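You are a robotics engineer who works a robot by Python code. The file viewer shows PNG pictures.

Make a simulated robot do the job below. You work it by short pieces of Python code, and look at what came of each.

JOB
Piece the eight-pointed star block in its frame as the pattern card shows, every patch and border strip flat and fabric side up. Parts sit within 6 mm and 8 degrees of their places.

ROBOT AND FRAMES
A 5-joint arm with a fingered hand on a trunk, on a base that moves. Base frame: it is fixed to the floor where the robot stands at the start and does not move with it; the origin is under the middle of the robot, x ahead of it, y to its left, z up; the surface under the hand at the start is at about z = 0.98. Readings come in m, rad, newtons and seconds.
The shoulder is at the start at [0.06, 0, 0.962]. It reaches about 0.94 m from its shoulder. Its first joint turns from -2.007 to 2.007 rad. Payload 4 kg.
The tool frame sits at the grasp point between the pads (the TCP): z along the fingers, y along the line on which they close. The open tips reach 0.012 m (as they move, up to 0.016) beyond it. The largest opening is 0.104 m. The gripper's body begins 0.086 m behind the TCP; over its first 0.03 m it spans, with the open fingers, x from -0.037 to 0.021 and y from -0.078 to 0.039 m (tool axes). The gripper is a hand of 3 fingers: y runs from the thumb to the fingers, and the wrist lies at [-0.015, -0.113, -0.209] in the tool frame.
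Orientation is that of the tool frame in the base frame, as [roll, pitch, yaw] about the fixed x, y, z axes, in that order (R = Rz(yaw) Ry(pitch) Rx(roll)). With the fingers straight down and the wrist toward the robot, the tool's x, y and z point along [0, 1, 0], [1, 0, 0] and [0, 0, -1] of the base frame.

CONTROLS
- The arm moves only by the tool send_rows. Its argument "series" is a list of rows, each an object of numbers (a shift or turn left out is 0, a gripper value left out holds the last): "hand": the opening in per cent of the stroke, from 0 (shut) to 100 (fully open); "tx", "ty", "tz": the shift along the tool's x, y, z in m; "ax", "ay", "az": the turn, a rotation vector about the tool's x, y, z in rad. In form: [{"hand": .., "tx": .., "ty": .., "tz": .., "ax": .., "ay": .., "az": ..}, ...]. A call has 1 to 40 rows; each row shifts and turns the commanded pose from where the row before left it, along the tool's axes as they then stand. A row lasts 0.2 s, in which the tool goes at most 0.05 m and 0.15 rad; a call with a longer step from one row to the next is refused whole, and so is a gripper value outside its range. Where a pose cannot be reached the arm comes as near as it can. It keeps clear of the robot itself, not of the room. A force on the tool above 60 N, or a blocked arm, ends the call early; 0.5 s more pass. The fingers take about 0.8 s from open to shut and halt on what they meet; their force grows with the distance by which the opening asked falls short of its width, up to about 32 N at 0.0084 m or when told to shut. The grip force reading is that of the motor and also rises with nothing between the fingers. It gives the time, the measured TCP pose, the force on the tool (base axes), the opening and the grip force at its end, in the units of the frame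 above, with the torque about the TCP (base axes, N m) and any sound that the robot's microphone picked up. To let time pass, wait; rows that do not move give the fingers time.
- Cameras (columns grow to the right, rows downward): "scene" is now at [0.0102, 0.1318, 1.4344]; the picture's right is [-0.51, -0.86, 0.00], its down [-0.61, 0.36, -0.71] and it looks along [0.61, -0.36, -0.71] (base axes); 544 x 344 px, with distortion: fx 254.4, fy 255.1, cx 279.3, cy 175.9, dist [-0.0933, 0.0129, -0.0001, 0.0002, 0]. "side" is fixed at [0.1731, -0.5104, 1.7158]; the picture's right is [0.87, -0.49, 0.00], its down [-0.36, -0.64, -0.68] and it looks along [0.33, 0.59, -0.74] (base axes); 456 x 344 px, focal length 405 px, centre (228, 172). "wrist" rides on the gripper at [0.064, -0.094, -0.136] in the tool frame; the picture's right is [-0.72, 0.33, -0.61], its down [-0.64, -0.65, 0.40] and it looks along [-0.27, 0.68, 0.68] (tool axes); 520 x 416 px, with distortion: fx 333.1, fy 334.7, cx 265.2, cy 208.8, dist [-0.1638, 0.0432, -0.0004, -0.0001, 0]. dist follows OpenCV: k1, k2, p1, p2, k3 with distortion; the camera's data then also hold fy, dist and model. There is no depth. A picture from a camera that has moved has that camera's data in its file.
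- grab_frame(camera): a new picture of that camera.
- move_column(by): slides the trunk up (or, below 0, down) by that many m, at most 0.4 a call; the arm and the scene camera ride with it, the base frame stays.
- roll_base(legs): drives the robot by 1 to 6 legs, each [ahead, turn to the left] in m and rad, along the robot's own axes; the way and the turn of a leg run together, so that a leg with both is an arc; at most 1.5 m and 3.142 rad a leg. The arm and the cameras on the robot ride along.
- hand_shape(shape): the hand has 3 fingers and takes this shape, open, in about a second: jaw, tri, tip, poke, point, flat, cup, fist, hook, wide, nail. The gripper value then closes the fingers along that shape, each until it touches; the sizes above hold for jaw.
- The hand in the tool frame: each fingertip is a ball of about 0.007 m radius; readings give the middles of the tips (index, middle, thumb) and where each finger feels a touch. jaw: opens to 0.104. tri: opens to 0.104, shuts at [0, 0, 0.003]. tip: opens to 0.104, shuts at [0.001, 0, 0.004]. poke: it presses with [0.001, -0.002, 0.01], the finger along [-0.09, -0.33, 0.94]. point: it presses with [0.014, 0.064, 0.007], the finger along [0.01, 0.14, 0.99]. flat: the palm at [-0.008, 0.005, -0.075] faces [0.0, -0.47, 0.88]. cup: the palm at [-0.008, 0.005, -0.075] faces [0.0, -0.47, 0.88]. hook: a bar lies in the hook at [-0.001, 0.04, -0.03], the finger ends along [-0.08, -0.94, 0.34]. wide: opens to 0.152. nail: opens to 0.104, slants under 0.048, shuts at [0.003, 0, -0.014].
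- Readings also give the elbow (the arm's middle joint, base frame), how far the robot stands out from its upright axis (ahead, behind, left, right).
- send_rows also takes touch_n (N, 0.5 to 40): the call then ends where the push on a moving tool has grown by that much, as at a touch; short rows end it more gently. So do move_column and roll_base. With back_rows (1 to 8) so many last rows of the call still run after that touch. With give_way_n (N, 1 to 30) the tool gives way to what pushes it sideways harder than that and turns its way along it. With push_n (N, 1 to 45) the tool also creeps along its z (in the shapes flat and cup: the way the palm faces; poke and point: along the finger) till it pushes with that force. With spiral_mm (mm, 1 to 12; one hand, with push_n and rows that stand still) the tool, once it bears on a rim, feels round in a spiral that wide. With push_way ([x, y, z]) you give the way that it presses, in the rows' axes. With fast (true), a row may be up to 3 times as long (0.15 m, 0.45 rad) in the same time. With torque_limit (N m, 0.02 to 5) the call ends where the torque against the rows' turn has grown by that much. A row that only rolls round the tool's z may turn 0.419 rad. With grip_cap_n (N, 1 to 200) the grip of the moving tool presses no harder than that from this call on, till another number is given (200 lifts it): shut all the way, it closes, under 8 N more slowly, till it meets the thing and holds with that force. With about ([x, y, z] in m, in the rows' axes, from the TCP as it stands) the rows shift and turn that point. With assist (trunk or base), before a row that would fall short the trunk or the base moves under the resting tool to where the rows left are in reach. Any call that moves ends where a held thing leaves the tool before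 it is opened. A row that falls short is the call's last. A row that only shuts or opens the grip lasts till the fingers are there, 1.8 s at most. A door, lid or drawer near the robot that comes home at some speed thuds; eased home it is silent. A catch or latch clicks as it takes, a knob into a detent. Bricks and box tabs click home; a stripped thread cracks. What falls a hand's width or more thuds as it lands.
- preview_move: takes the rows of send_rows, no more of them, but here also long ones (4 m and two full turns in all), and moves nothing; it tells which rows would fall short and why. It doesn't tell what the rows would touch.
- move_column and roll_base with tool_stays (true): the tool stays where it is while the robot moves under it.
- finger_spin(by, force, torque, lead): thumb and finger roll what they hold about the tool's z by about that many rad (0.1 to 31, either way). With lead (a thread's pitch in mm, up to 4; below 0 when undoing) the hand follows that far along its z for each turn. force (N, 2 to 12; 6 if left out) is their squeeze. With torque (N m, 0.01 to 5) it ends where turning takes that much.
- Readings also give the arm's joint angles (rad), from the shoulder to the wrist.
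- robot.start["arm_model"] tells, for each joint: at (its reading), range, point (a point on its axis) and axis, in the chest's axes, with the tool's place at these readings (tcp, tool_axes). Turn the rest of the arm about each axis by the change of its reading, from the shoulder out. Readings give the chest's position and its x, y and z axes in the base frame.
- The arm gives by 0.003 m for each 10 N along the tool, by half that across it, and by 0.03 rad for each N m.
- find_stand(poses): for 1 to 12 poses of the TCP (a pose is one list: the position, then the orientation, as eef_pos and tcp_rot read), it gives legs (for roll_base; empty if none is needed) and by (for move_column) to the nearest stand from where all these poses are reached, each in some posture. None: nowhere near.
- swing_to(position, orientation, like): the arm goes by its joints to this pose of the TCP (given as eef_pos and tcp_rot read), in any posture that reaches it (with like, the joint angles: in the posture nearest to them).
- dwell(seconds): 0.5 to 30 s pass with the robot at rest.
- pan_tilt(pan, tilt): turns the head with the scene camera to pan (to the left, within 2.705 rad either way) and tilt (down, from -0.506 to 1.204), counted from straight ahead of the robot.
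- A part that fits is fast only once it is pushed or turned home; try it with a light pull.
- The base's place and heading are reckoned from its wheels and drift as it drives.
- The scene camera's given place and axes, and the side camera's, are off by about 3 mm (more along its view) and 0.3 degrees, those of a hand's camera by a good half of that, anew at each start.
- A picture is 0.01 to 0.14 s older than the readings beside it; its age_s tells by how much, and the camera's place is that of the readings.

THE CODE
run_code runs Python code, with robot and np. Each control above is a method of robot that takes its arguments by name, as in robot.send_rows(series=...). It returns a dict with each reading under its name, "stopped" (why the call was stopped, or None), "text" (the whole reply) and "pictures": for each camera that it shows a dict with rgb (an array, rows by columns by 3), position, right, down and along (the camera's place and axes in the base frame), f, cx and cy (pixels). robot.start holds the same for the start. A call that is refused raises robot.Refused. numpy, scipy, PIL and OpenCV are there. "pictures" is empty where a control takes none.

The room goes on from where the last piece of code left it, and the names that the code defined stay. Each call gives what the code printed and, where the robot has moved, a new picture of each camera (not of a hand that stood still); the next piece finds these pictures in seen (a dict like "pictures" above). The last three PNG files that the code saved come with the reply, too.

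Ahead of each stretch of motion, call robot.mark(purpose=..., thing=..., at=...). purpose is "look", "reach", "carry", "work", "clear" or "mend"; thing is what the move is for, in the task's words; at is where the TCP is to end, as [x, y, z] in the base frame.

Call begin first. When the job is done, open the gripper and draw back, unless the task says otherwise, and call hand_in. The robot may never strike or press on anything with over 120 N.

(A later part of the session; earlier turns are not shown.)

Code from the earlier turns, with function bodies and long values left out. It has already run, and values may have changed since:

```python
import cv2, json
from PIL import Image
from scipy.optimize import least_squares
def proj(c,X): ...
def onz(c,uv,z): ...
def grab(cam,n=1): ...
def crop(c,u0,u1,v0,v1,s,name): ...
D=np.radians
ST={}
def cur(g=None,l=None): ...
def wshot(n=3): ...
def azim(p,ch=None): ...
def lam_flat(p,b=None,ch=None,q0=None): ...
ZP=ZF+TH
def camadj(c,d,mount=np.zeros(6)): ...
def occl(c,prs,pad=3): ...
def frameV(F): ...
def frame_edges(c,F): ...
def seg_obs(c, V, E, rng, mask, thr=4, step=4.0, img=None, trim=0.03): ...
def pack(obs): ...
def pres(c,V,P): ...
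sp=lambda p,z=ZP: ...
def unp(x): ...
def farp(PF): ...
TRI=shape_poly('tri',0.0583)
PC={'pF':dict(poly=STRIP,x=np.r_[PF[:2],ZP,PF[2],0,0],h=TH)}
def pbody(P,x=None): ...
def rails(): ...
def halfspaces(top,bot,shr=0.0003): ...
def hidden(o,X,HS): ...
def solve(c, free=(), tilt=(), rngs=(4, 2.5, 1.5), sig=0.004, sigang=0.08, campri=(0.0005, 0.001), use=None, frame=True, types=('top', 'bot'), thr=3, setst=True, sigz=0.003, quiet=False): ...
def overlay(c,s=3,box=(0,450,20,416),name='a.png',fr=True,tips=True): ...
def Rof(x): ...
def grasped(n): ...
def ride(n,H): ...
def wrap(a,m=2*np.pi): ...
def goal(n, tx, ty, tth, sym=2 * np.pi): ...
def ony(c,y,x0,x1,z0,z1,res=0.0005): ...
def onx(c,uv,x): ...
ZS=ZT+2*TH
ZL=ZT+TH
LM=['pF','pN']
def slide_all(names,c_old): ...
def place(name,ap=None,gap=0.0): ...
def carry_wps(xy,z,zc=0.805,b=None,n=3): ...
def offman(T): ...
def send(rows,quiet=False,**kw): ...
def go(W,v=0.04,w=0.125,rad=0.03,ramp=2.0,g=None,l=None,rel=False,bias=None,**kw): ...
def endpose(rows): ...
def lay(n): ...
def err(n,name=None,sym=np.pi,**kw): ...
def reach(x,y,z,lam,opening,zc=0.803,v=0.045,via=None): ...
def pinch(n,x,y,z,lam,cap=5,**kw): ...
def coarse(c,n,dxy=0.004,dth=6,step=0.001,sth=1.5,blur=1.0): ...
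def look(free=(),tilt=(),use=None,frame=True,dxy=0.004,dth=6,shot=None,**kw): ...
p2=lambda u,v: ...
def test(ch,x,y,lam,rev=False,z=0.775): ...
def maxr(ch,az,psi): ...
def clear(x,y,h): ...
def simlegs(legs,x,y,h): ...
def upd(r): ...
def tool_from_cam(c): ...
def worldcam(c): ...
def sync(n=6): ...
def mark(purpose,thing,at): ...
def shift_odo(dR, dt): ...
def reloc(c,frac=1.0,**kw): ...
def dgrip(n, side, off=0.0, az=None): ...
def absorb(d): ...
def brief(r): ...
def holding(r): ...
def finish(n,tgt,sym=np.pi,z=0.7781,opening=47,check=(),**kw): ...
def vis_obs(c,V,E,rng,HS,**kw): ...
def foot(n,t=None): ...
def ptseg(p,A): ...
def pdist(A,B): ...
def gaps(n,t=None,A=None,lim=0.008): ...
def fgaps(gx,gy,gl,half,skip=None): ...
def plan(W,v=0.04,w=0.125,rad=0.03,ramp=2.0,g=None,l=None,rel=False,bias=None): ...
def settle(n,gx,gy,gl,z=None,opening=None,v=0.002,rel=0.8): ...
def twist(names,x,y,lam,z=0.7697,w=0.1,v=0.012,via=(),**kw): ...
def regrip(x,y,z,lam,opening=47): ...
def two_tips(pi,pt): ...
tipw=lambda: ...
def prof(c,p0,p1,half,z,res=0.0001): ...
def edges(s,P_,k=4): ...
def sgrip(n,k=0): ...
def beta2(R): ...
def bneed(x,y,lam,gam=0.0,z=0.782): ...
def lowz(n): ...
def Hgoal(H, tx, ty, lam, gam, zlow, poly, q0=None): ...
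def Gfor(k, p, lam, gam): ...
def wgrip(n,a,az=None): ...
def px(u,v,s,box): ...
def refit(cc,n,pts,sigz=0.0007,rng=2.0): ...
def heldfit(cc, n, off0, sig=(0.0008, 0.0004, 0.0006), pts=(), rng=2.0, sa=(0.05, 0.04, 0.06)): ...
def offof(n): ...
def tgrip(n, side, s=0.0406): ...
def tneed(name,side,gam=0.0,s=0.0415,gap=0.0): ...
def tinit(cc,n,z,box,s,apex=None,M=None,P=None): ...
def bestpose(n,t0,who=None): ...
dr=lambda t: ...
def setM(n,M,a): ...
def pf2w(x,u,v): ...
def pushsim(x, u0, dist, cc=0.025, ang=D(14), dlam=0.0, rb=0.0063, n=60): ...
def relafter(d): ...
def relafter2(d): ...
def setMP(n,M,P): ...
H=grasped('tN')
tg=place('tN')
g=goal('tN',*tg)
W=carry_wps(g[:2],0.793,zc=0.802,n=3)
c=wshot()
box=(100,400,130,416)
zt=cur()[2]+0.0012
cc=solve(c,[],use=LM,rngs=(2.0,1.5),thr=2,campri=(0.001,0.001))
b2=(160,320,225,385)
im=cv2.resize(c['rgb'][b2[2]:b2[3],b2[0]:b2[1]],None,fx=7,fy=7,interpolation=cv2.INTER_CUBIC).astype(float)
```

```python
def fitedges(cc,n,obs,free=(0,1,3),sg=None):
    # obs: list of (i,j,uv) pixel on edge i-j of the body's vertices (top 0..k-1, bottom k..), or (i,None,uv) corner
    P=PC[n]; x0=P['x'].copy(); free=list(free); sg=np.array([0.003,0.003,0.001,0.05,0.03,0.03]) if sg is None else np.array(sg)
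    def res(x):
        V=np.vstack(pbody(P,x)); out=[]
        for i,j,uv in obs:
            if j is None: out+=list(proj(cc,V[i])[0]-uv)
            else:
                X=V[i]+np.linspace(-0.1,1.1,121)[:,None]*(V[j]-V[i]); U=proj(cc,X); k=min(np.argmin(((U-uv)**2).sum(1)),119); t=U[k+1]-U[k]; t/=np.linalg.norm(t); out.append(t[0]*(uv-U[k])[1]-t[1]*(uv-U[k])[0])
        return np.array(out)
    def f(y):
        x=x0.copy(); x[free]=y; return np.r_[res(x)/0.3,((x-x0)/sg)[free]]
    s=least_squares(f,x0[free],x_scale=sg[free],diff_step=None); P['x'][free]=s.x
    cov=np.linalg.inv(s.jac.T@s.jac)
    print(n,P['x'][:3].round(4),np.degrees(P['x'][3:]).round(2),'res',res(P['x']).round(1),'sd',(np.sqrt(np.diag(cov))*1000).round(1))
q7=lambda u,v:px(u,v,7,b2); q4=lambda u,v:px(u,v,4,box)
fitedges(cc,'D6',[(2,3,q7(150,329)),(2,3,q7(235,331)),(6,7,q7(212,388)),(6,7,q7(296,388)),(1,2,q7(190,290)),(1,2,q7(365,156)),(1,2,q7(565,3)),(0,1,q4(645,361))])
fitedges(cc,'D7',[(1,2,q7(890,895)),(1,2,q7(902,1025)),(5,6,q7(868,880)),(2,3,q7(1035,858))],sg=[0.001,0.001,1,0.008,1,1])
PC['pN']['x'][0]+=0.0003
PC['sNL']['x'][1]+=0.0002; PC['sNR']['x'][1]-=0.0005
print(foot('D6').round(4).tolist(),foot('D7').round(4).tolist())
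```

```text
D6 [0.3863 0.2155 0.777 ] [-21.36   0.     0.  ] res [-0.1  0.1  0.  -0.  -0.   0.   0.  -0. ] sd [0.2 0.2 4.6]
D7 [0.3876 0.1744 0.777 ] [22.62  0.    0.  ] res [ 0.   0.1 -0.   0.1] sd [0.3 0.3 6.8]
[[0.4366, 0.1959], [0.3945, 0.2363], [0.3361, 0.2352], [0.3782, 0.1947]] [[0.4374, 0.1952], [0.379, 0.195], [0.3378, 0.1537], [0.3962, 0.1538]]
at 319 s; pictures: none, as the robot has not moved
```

```python
from scipy.ndimage import map_coordinates, gaussian_filter1d
def subedge(c,p0,p1,n=5,half=2.5,chan=None):
    # sub-pixel edge points near the pixel segment p0-p1
    p0=np.array(p0);p1=np.array(p1); t=(p1-p0)/np.linalg.norm(p1-p0); nn=np.array([-t[1],t[0]]); s=np.arange(-half-1,half+1.01,0.05); out=[]
    im=c['rgb'].astype(float)
    for a in np.linspace(0,1,n):
        p=p0+a*(p1-p0); pr=0
        for b in(-1,0,1):
            X=p+b*t+s[:,None]*nn; pr=pr+np.stack([map_coordinates(im[...,k],[X[:,1],X[:,0]],order=3) for k in range(3)],1)
        g=np.linalg.norm(gaussian_filter1d(pr,8,axis=0,order=1),axis=1); g[np.abs(s)>half]=0; out.append(p+s[np.argmax(g)]*nn)
    return out
def tNobs(c):
    obs=[(0,1,u) for u in subedge(c,q7(400,160),q7(590,160),4,1.5)]+[(0,1,u) for u in subedge(c,q7(820,160),q7(835,160),1,1.5)]
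    obs+=[(0,2,u) for u in subedge(c,q7(856,190),q7(866,260),3,1.5)]
    obs+=[(4,5,u) for u in subedge(c,q7(215,303),q7(410,480),5,1.5)]
    obs+=[(1,2,u) for u in subedge(c,q7(220,243),q7(440,435),3,1.2)]
    return obs
obs=tNobs(c); print([(i,j,((u-[b2[0],b2[2]]+.5)*7-.5).round().tolist()) for i,j,u in obs])
x0=PC['tN']['x'].copy()
for extra in ([],[(1,None,q7(138,168))],[(1,None,q7(138,168)),(2,None,q7(925,893))],[(1,None,q7(138,168)),(5,None,q7(925,893))]):
    PC['tN']['x']=x0.copy(); PC['tN']['x'][4:]=0
    fitedges(cc,'tN',obs+extra,free=range(6),sg=[0.003,0.003,0.001,0.05,0.04,0.04]); print('    ',(offof('tN')*1000).round(1), proj(cc,np.vstack(pbody(PC['tN']))[[2,5]]).round(1).tolist(), q7(925,893))
b3=(275,310,335,365); crop(c,*b3,24,'b.png')
```

```text
[(0, 1, [400.0, 162.0]), (0, 1, [463.0, 162.0]), (0, 1, [527.0, 162.0]), (0, 1, [590.0, 162.0]), (0, 1, [820.0, 162.0]), (0, 2, [855.0, 190.0]), (0, 2, [861.0, 225.0]), (0, 2, [865.0, 260.0]), (4, 5, [216.0, 302.0]), (4, 5, [265.0, 346.0]), (4, 5, [313.0, 390.0]), (4, 5, [362.0, 435.0]), (4, 5, [412.0, 478.0]), (1, 2, [218.0, 245.0]), (1, 2, [326.0, 343.0]), (1, 2, [438.0, 437.0])]
tN [0.3541 0.1975 0.7936] [ 1.86  1.13 -0.09] res [ 0.  -0.   0.1  0.1  0.  -0.  -0.1 -0.  -0.1 -0.   0.1  0.2  0.2 -0.1
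  0.2 -0.3] sd [ 0.3  0.3  0.6 14.5 31.6  9.7]
     [-1.8 -1.4  2.5] [[295.2, 349.0], [291.9, 355.5]] [291.71428571 352.14285714]
tN [0.354  0.1984 0.7939] [-0.46 -3.94 -0.72] res [ 0.5  0.4  0.4  0.3 -0.1  0.2 -0.1 -0.2  0.3  0.3  0.3  0.4  0.3 -0.
  0.3 -0.3 -1.  -0.1] sd [ 0.3  0.2  0.6 10.7 22.3  9.5]
     [-0.9 -1.2  2.7] [[291.6, 346.6], [289.8, 354.4]] [291.71428571 352.14285714]
tN [0.354  0.1977 0.7926] [ 0.2   0.85 -3.05] res [ 0.4  0.4  0.4  0.4  0.4  0.5  0.2  0.1  0.8  0.6  0.5  0.3  0.1 -0.1
 -0.4 -1.4 -1.2 -0.7  0.3 -0.9] sd [ 0.2  0.1  0.5  4.3 10.9  7.7]
     [-1.5 -1.4  1.4] [[292.0, 351.3], [289.4, 357.0]] [291.71428571 352.14285714]
tN [0.3546 0.1985 0.7935] [ 0.56 -3.97  0.08] res [ 0.6  0.5  0.3  0.2 -0.5 -0.  -0.2 -0.2 -0.   0.2  0.4  0.6  0.7 -0.1
  0.6  0.4 -1.1  0.3 -0.3  0.6] sd [ 0.2  0.1  0.5  5.3 13.1  8.2]
     [-1.  -0.6  2.4] [[293.5, 344.8], [291.4, 352.8]] [291.71428571 352.14285714]
at 319 s; pictures: b.png
```

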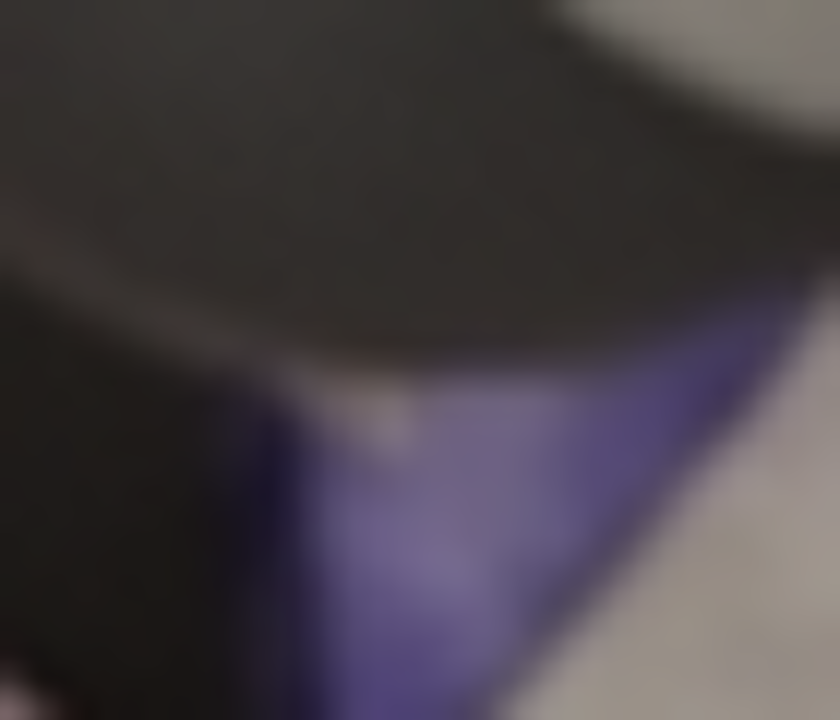

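```python
q24=lambda u,v:px(u,v,24,b3)
extra=[(4,5,q24(335,440)),(2,5,q24(418,410))]
for zs in (0.001,0.0005):
    PC['tN']['x']=x0.copy(); PC['tN']['x'][4:]=0
    fitedges(cc,'tN',obs+extra,free=range(6),sg=[0.003,0.003,zs,0.05,0.04,0.04]); print('    ',(offof('tN')*1000).round(1), ((proj(cc,np.vstack(pbody(PC['tN']))[[1,4]])-[b2[0],b2[2]]+.5)*7).round(1).tolist())
    print(np.vstack(pbody(PC['tN']))[3:].round(4).tolist())
T=ST['r']['touch']; print([ (ST['p']+ST['R']@np.array(t)).round(4) for t in T if t is not None])
t=bestpose('tN',(0.3505,0.1942,D(0.3))); print(t,np.degrees(t[2]),gaps('tN',t))
overlay(cc,7,b2)
```

```text
tN [0.3539 0.1979 0.794 ] [ 0.75 -1.42 -0.07] res [ 0.1  0.1  0.1  0.1 -0.1 -0.  -0.2 -0.2  0.   0.1  0.1  0.2  0.2 -0.1
  0.3 -0.2 -0.1  0.2] sd [ 0.2  0.1  0.5  4.8 13.4  9.5]
     [-1.3 -1.4  2.9] [[124.5, 162.4], [137.2, 230.6]]
[[0.3814, 0.1981, 0.7851], [0.3397, 0.2387, 0.784], [0.3408, 0.1563, 0.786]]
tN [0.3543 0.1981 0.7932] [ 1.03 -0.56 -0.53] res [ 0.2  0.1  0.2  0.1 -0.  -0.2 -0.3 -0.3  0.1  0.2  0.2  0.3  0.3 -0.1
  0.2 -0.3 -0.1  0.2] sd [ 0.2  0.1  0.4  4.5 12.4  8.9]
     [-1.3 -1.   2.1] [[125.5, 163.2], [137.8, 229.8]]
[[0.3818, 0.1985, 0.7845], [0.3399, 0.239, 0.7837], [0.3413, 0.1565, 0.7845]]
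[array([0.3732, 0.2065, 0.7905]), array([0.3399, 0.1924, 0.7917])]
(np.float64(0.34976090301838886), np.float64(0.19363757290292816), np.float64(-0.0026578909754586726)) -0.1522859352996914 {'pN': 0.0, 'D7': 0.2, 'D6': 0.1, 'sNR': 0.5, 'sNL': 1.3}
at 319 s; pictures: a.png
```

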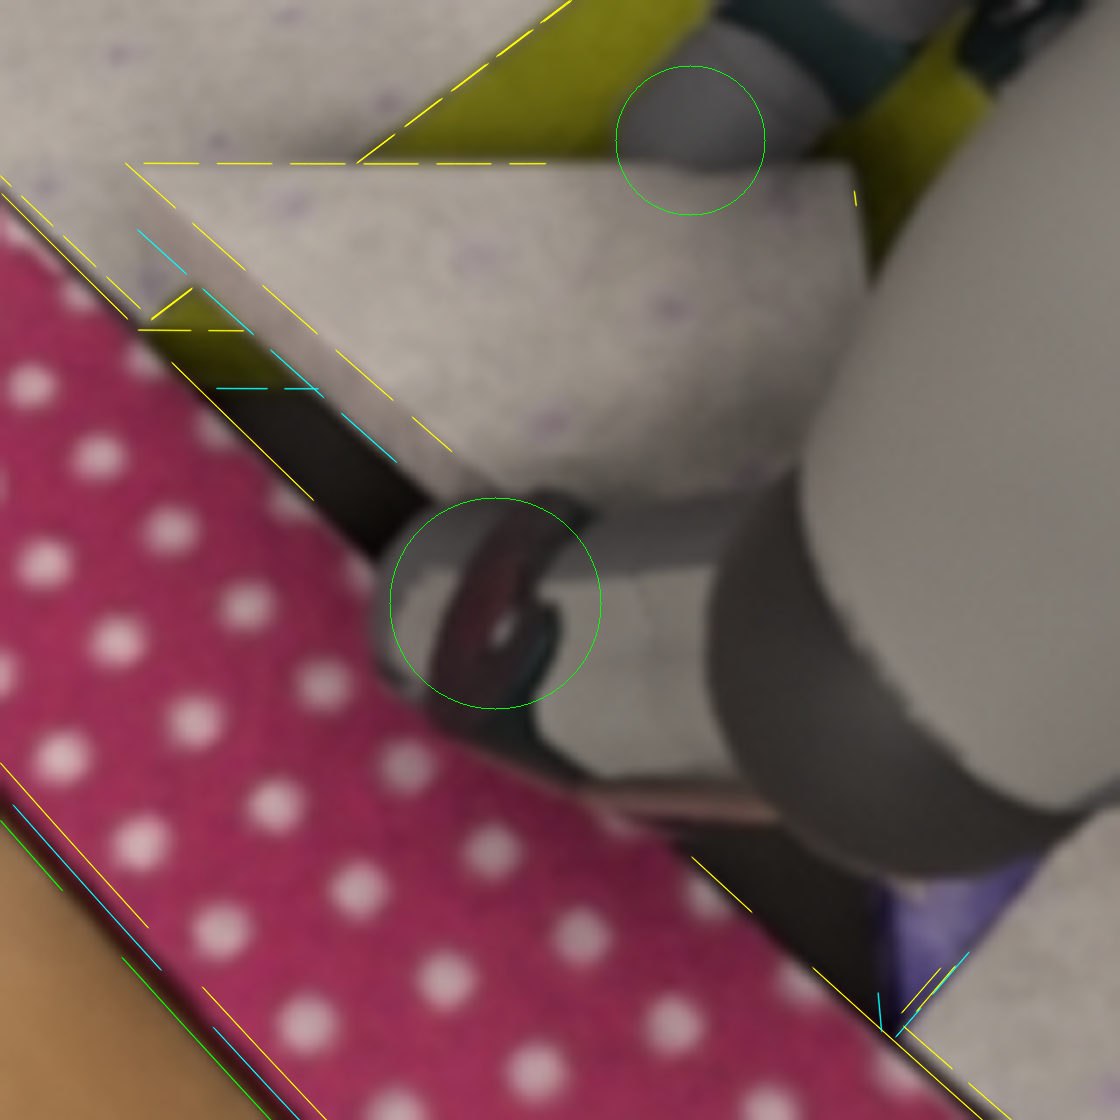

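```python
H=grasped('tN'); HN=H
g=goal('tN',0.3485,0.1937,D(-0.1)); print(g,np.degrees(g[2]))
r=go([(g[0],g[1],0.7895,g[2]),(g[0],g[1],0.7876,g[2])],v=0.006,ramp=1.5,rad=0.002,rel=1.0)
c=wshot(); ride('tN',H)
cc=solve(c,[],use=LM,rngs=(2.0,1.5),thr=2,campri=(0.001,0.001)); ride('tN',H)
print(PC['tN']['x'][:3].round(4),np.degrees(PC['tN']['x'][3:]).round(2),gaps('tN'),tipw().round(4), np.vstack(pbody(PC['tN']))[3:].round(4).tolist())
overlay(cc,7,b2)
```

```text
(np.float64(0.34898062554730996), np.float64(0.19531060808963274), np.float64(0.38025884855182124)) 21.787227144523712
t=320.0 stop=None G=[0.349  0.1947 0.7877] lam=21.86 gam=0.38 beta=36.9 F=[-0.8, 0.3, 0.3] gap=0.0303 gf=5.7 idx=[0.0012 0.023  0.0043] th=[ 0.0001 -0.0216  0.0035] chestz=1.21
    {'touch': [[-0.0006, 0.0189, 0.0025], None, [-0.002, -0.0176, 0.0033]]}
    cmd-act [0.5 1.1 2.1] [ 2.5  5.9 -1.7]
cam corr [ 0.4 -0.2  0.1  0.7 -0.  -1.4] frame pts 129
[0.349  0.1929 0.7898] [-0.11  1.84 -0.13] {'pN': -0.8, 'D7': 0.2, 'D6': 1.3, 'sNR': 0.5, 'sNL': 2.4} [[0.3705 0.2049 0.7877]
 [0.3637 0.1543 0.8304]
 [0.3296 0.187  0.7873]] [[0.3765, 0.1931, 0.7809], [0.3353, 0.2344, 0.7821], [0.3352, 0.152, 0.7795]]
at 320 s; pictures: scene, wrist, side, a.png
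```

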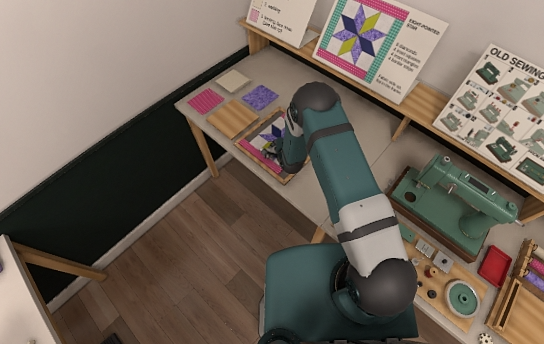

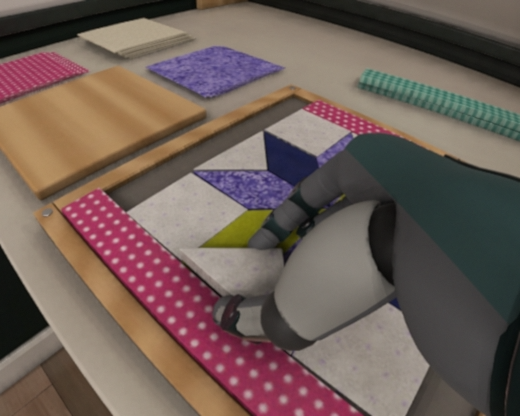

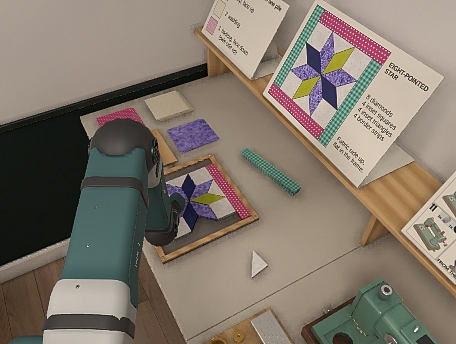

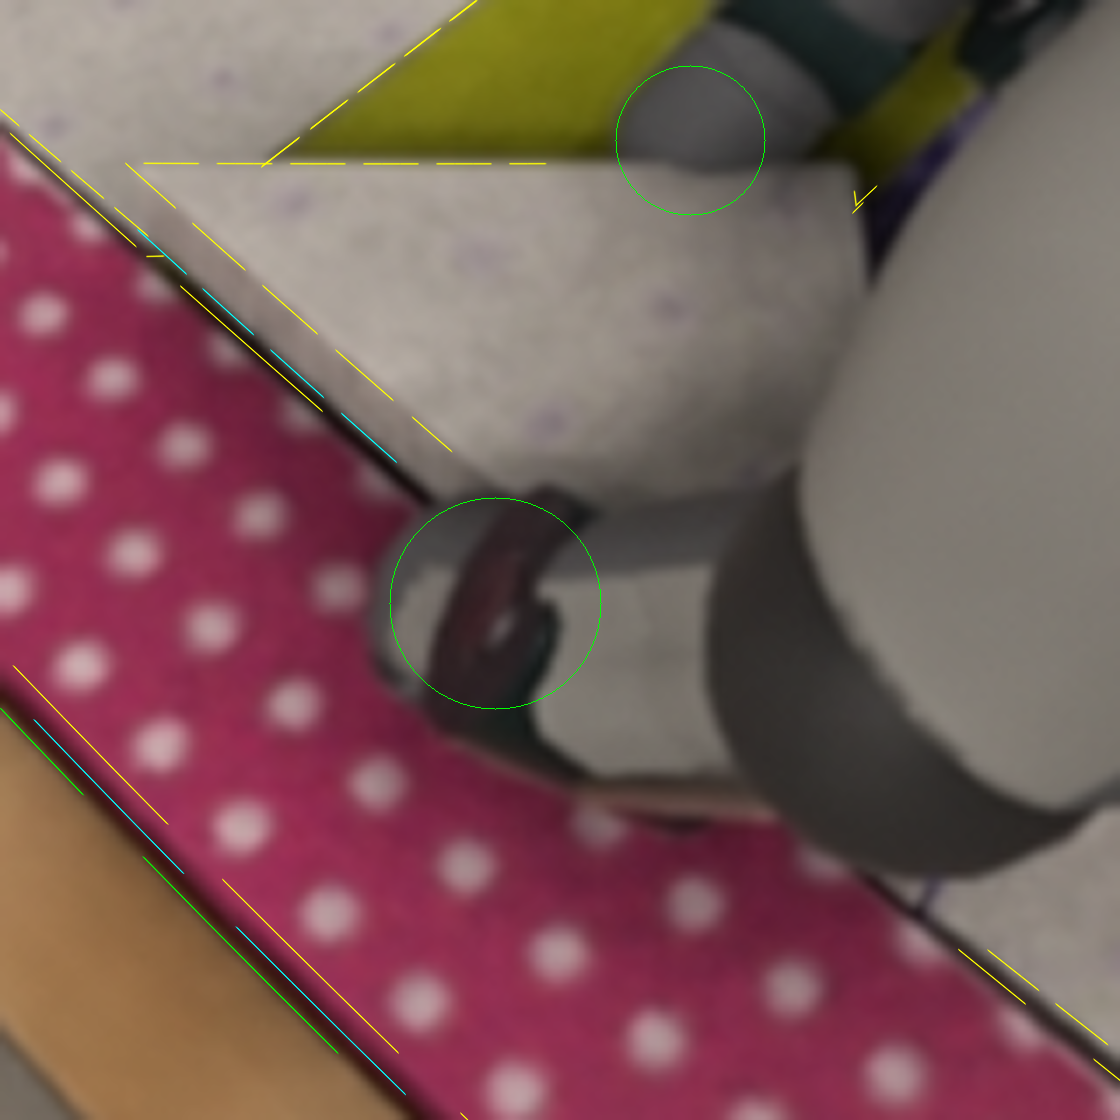

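```python
g=goal('tN',0.3484,0.1940,D(-0.1))
r=go([(g[0],g[1],0.7866,g[2])],v=0.004,ramp=1,rel=1.0)
c=wshot(); ride('tN',H)
cc=solve(c,[],use=LM,rngs=(2.0,1.5),thr=2,campri=(0.001,0.001)); ride('tN',H)
print(PC['tN']['x'][:3].round(4),np.degrees(PC['tN']['x'][3:]).round(2),gaps('tN'),tipw().round(4), np.vstack(pbody(PC['tN']))[3:].round(4).tolist())
overlay(cc,7,b2)
```

```text
t=320.5 stop=None G=[0.3487 0.1964 0.7875] lam=21.82 gam=-0.13 beta=36.8 F=[0.6, -0.2, 1.9] gap=0.0303 gf=4.5 idx=[-0.0007  0.0229  0.0041] th=[ 0.001  -0.0218  0.0029] chestz=1.2101
    {'touch': [[-0.0007, 0.0192, 0.003], None, [-0.0023, -0.0186, 0.005]]}
    cmd-act [0.3 0.5 1.1] [ 5.2  4.8 -0.9]
cam corr [ 0.3 -0.6 -0.3  0.4 -0.4 -1.1] frame pts 132
[0.3486 0.1941 0.7893] [-0.14  1.5   0.28] {'pN': -1.2, 'D7': 1.4, 'D6': 0.7, 'sNR': 1.7, 'sNL': 1.8} [[0.3706 0.2045 0.786 ]
 [0.3636 0.1557 0.83  ]
 [0.3289 0.1885 0.788 ]] [[0.376, 0.1943, 0.7802], [0.3349, 0.2356, 0.7815], [0.3347, 0.1531, 0.7793]]
at 321 s; pictures: scene, wrist, side, a.png
```

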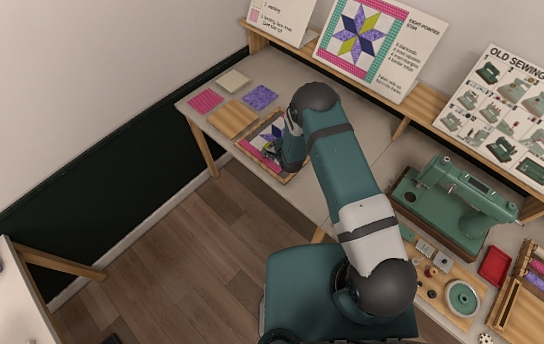

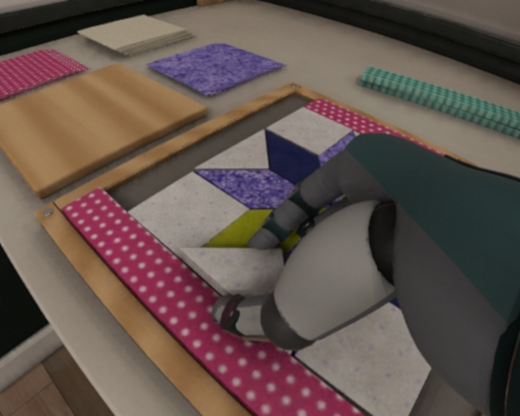

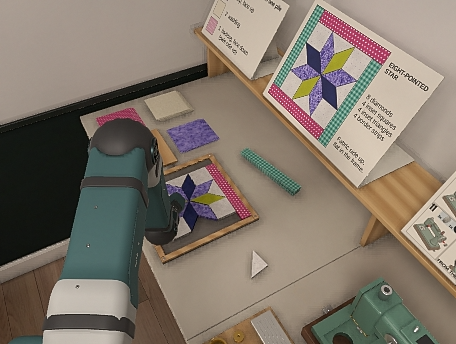

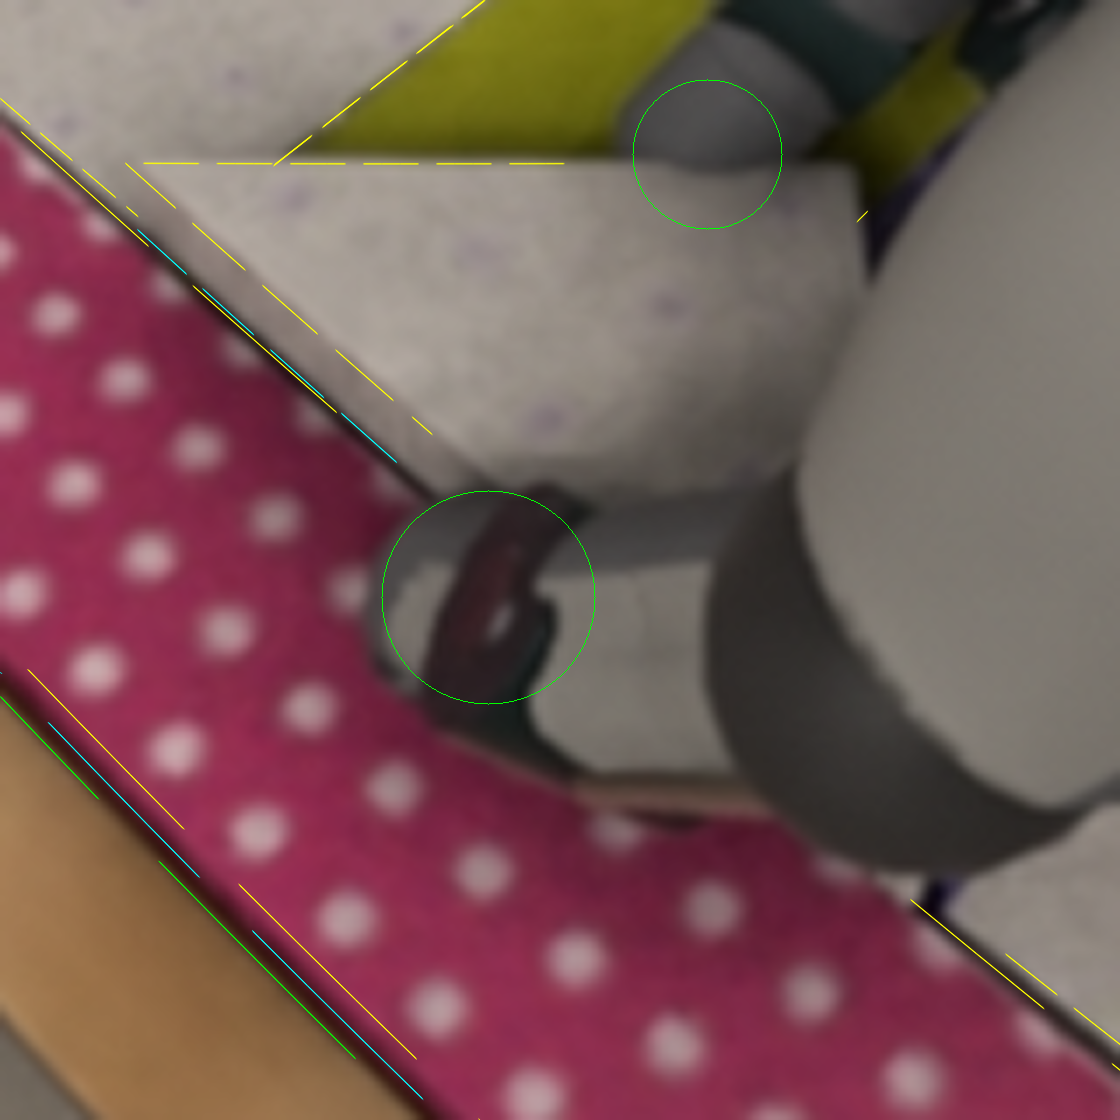

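```python
r=send([{'hand':37},{}])
c=wshot(); cc=solve(c,[],use=[n for n in LM if n not in('pN',)],rngs=(2.0,1.5),thr=2,campri=(0.001,0.001))
PC['tN']['x']=np.array([0.3498,0.1937,ZP,0,0,0])
print(tipw().round(4))
overlay(cc,7,b2); crop(c,*b2,7,'b.png')
```

```text
t=321.8 stop=None G=[0.3488 0.1965 0.7871] lam=21.82 gam=-0.10 beta=36.8 F=[0.4, 0.6, 1.7] gap=0.0397 gf=0.1 idx=[0.0005 0.0272 0.0035] th=[ 0.0006 -0.0257  0.0031] chestz=1.21
    {'mean force': [0.02, -0.2, 1.79], 'touch': [[-0.0046, 0.0289, 0.0111], None, [-0.0043, -0.0279, 0.0117]]}
    cmd-act [0.2 0.4 1.5] [ 4.8  5.2 -0.8]
cam corr [ 0.4 -0.7 -0.   0.4 -0.4 -1. ] frame pts 132
[[0.3746 0.2067 0.7869]
 [0.3637 0.1558 0.8297]
 [0.3255 0.1869 0.7874]]
at 322 s; pictures: scene, wrist, side, a.png, b.png
```

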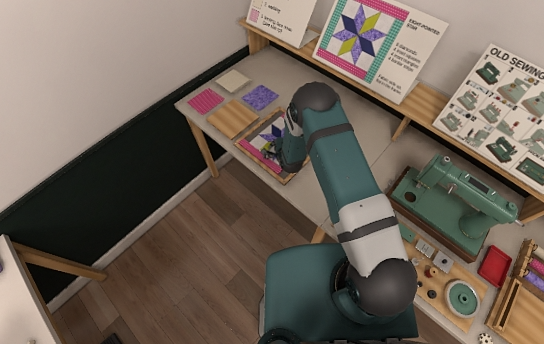

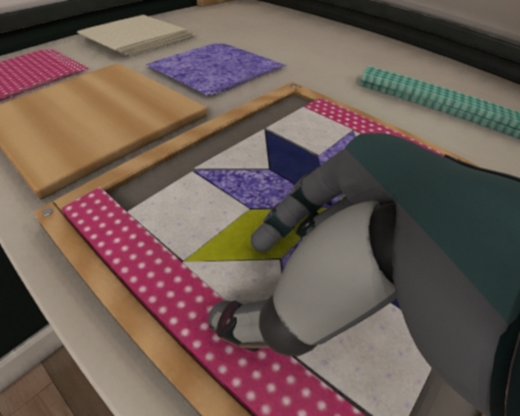

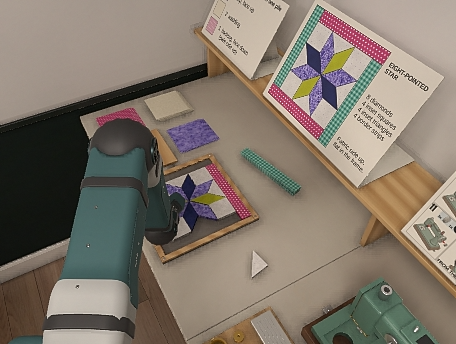

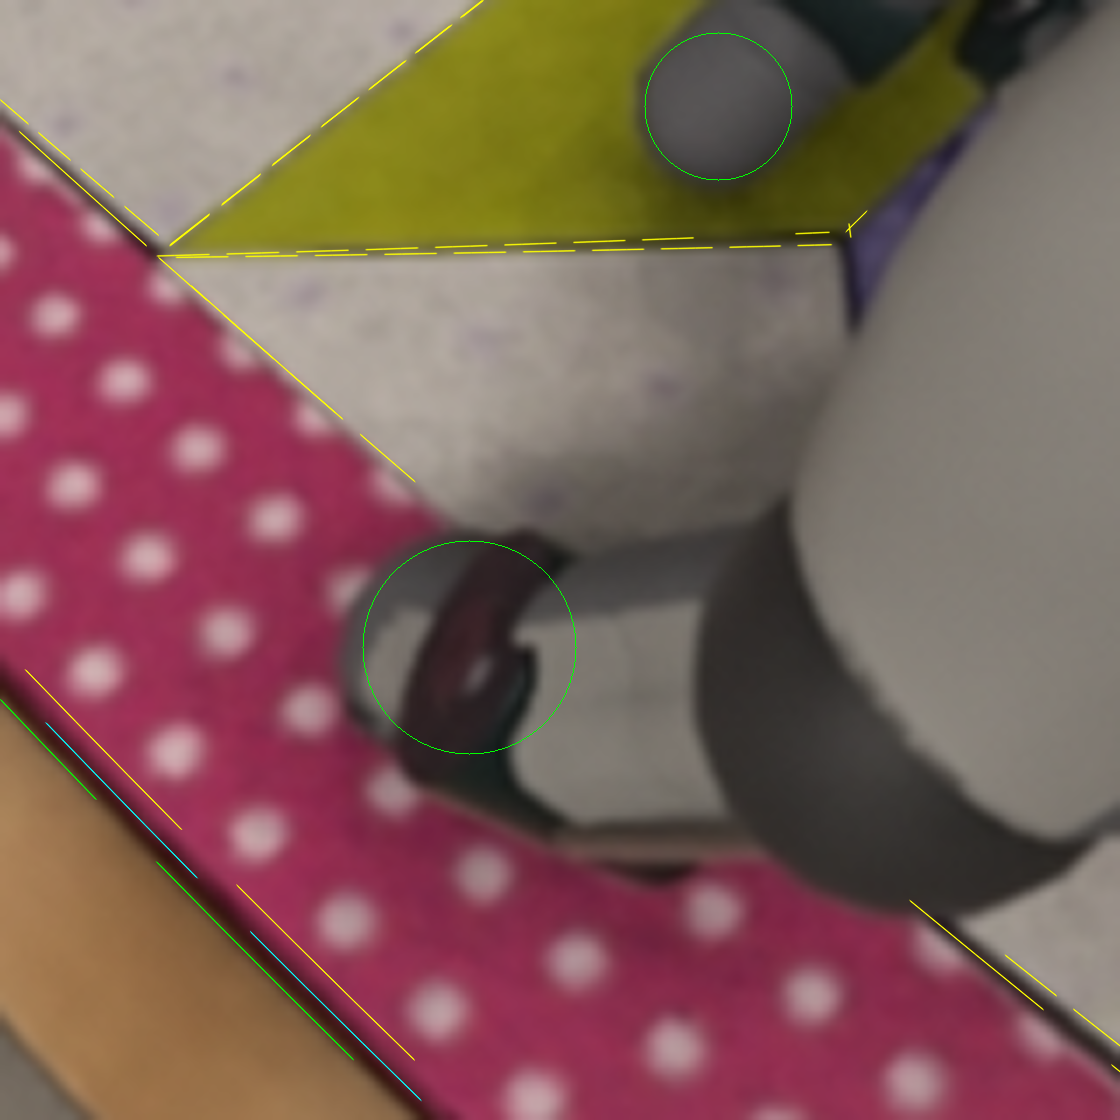

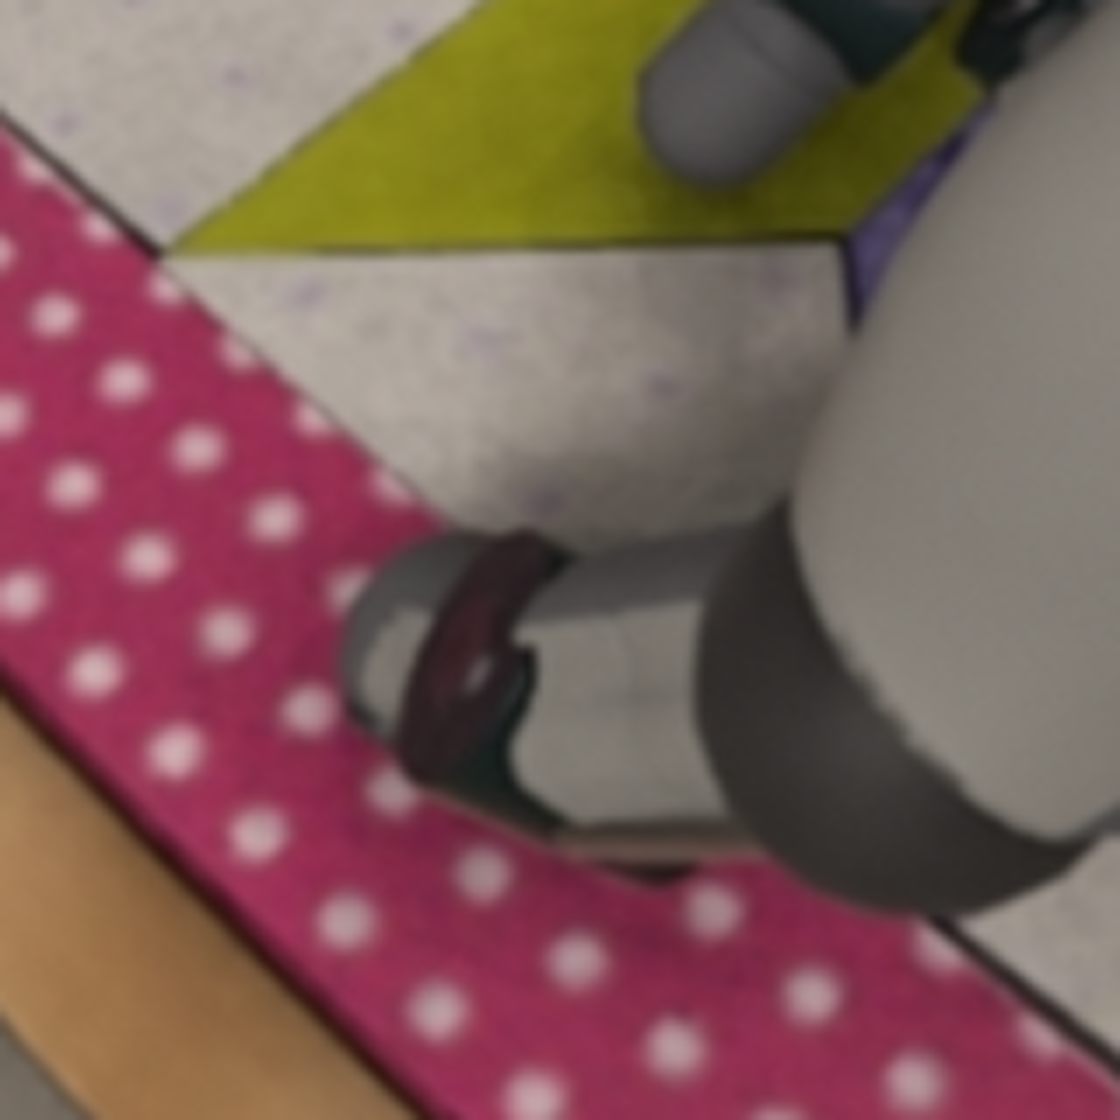

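```python
LM.append('tN'); PC['tN']['types']=('top',)
PC['tR']=PC.pop('tri1_l'); PC['tR']['types']=('top','bot')
s2=grab('side',4)
g=tgrip('tR',1,0.0445); print(np.round(g[:2],4),np.degrees(g[2]),np.degrees(g[2]-azim(g[:2])))
lam=max(g[2],azim(g[:2])-D(42.5))
mark('reach','last white triangle',[g[0],g[1],0.770])
c0=cur(); mid=(c0[:2]+np.array(g[:2]))/2
r=reach(g[0],g[1],0.784,lam,50,zc=0.803,via=[(mid[0],mid[1],0.803,azim(mid)-D(41.5),50)])
c=wshot(); box=(130,400,130,400); overlay(c,4,box); crop(c,*box,4,'b.png')
s2=grab('side',4); crop(s2,130,270,140,270,7,'c.png')
```

```text
[ 0.5084 -0.0798] -11.12992502233784 -43.24825186740841
t=324.3 stop=None G=[ 0.5099 -0.08    0.7838] lam=-10.47 gam=0.03 beta=36.1 F=[-0.4, 0.2, 0.3] gap=0.0524 gf=0.0 idx=[0.     0.0329 0.0033] th=[-0.0004 -0.034   0.0034] chestz=1.21
    cmd-act [-1.3  1.3  0.6] [1.4 0.2 1.5]
at 324 s; pictures: scene, wrist, side, a.png, b.png, c.png
```

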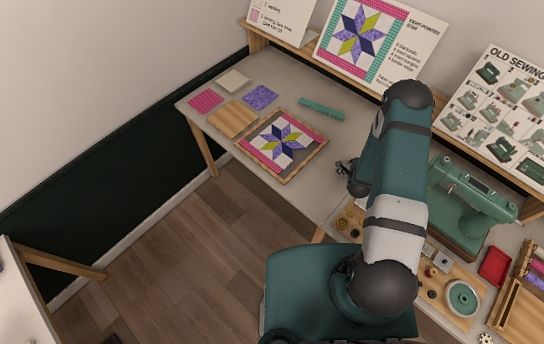

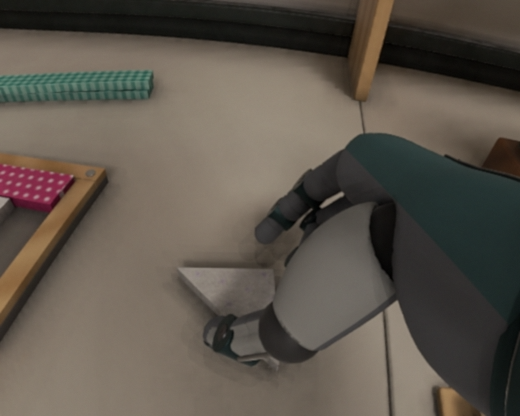

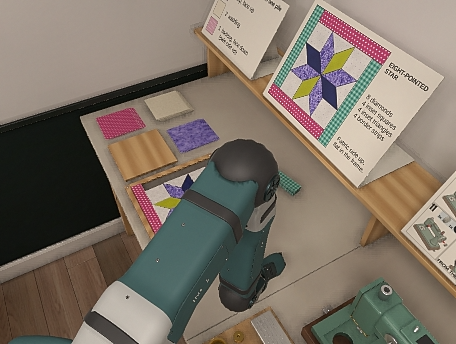

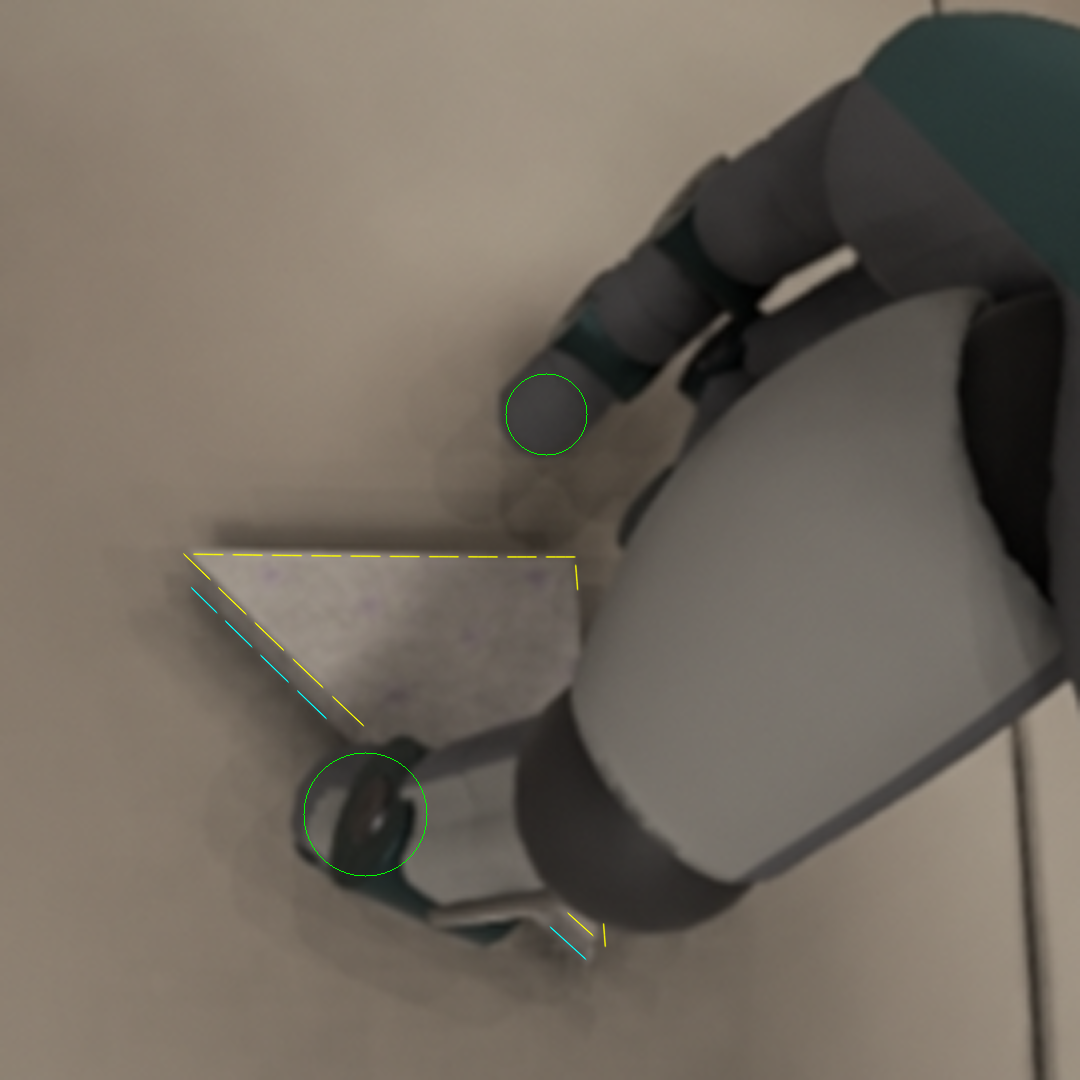

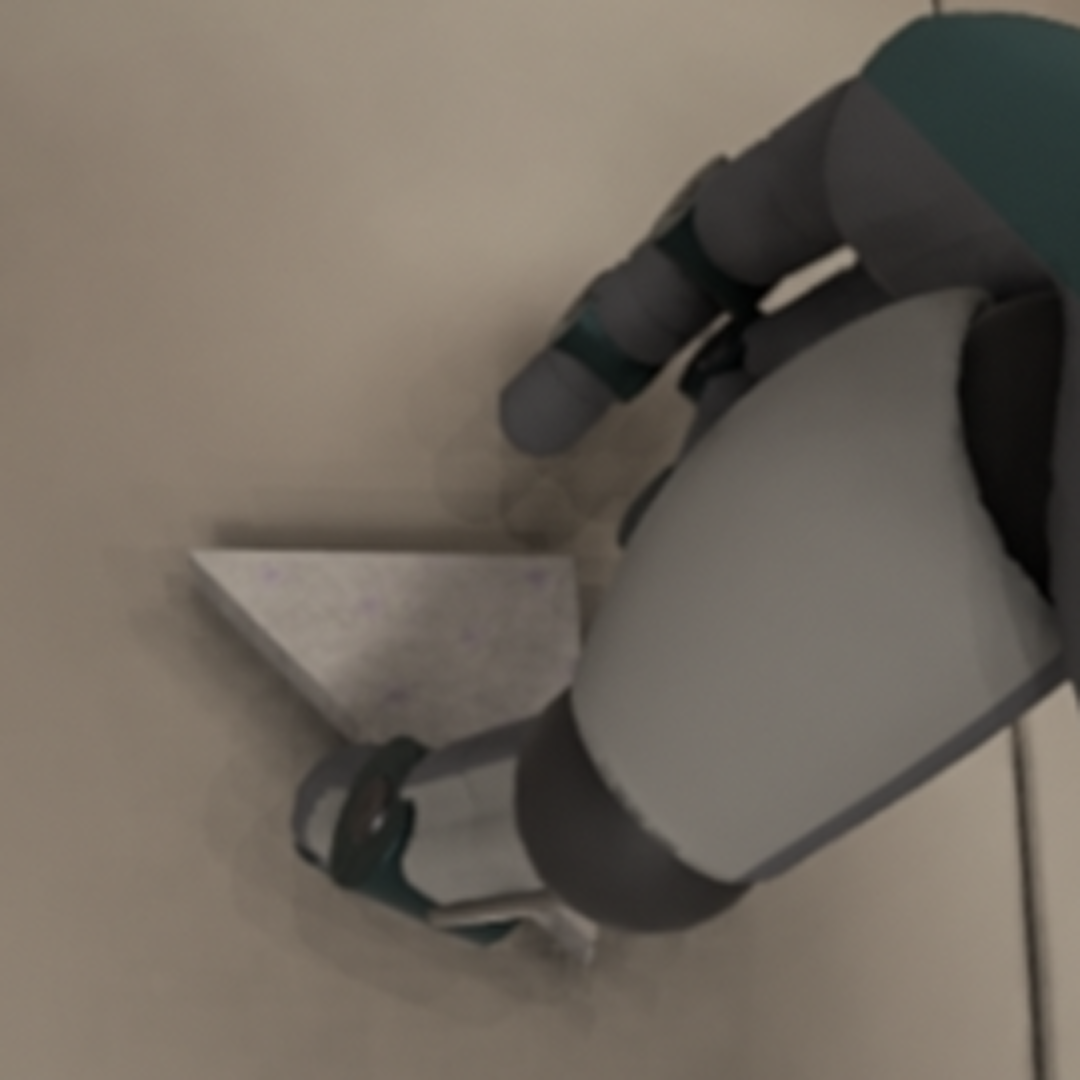

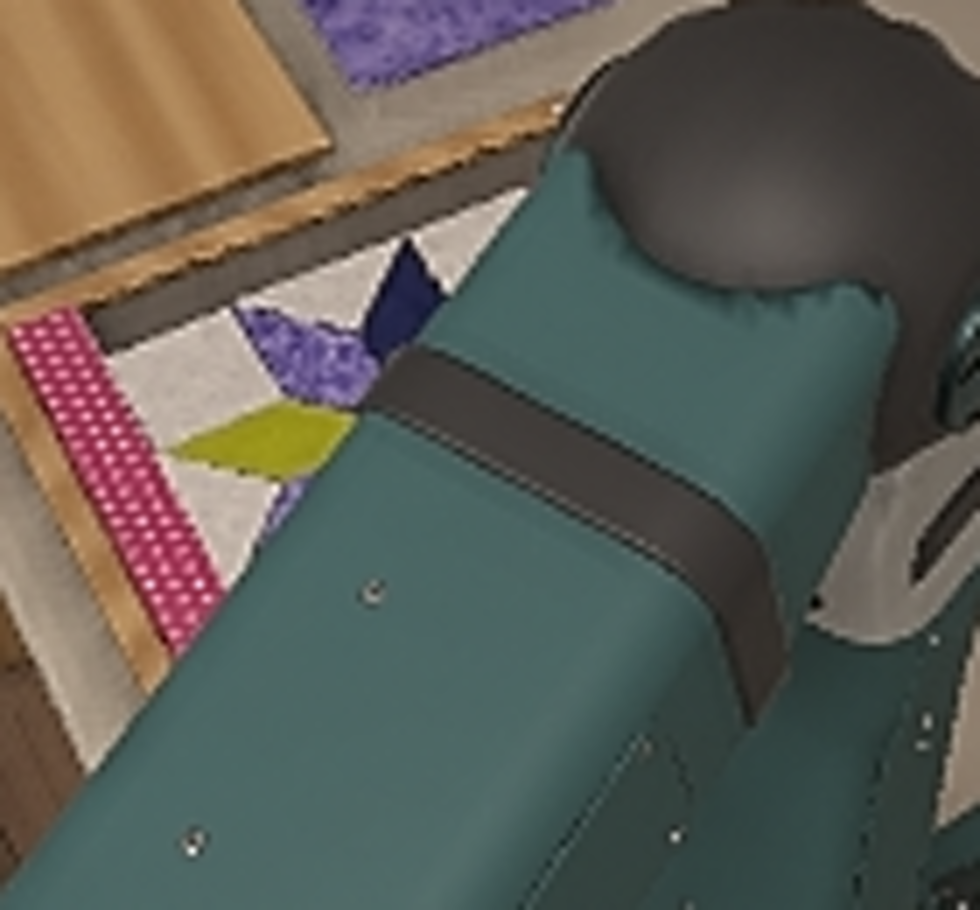

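```python
tinit(c,'tR',ZL,box,4,apex=(573,555),P=(187,549))
g=tgrip('tR',1,0.0445); az=azim(g[:2]); lam=max(g[2],az-D(43.3))
r=pinch('tR',g[0],g[1],0.7702,lam,cap=1.5)
print(holding(r))
if r['finger_gap']>0.028:
    mark('work','turn the last triangle on the table',[g[0],g[1],0.770])
    c0=cur()
    r=twist(['tR'],c0[0],c0[1],az+D(44.3),z=0.7701,via=[(c0[0],c0[1],0.7698,az)])
c=wshot(); overlay(c,4,box); crop(c,*box,4,'b.png'); print(np.degrees(PC['tR']['x'][3]-az))
s2=grab('side',4); crop(s2,215,285,225,295,12,'c.png')
```

```text
init [ 0.506  -0.0779] -34.2 scale 0.988780575126898
t=326.4 stop=None G=[ 0.5081 -0.0806  0.7694] lam=-11.22 gam=-0.20 beta=37.1 F=[0.2, 0.2, -0.1] gap=0.0347 gf=1.8 idx=[-0.0012  0.024   0.0044] th=[ 0.0012 -0.0258  0.0026] chestz=1.21
    {'touch': [[-0.0009, 0.0179, 0.0026], None, [-0.0016, -0.0198, 0.0015]]}
    cmd-act [0.1 2.1 1.3] [ 4.8 -4.2  1.5]
True
t=331.5 stop=None G=[ 0.509  -0.0814  0.7694] lam=76.49 gam=-0.06 beta=-42.5 F=[-0.2, 0.4, -0.4] gap=0.0247 gf=1.7 idx=[0.0005 0.0193 0.0044] th=[ 0.0007 -0.0203  0.003 ] chestz=1.21
    {'touch': [[-0.0011, 0.013, 0.0057], None, [-0.0019, -0.0138, 0.0058]]}
    cmd-act [-0.7  2.5  1.6] [ 4.5  1.8 -0.4]
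21.403758303792262
at 331 s; pictures: scene, wrist, side, a.png, b.png, c.png
```

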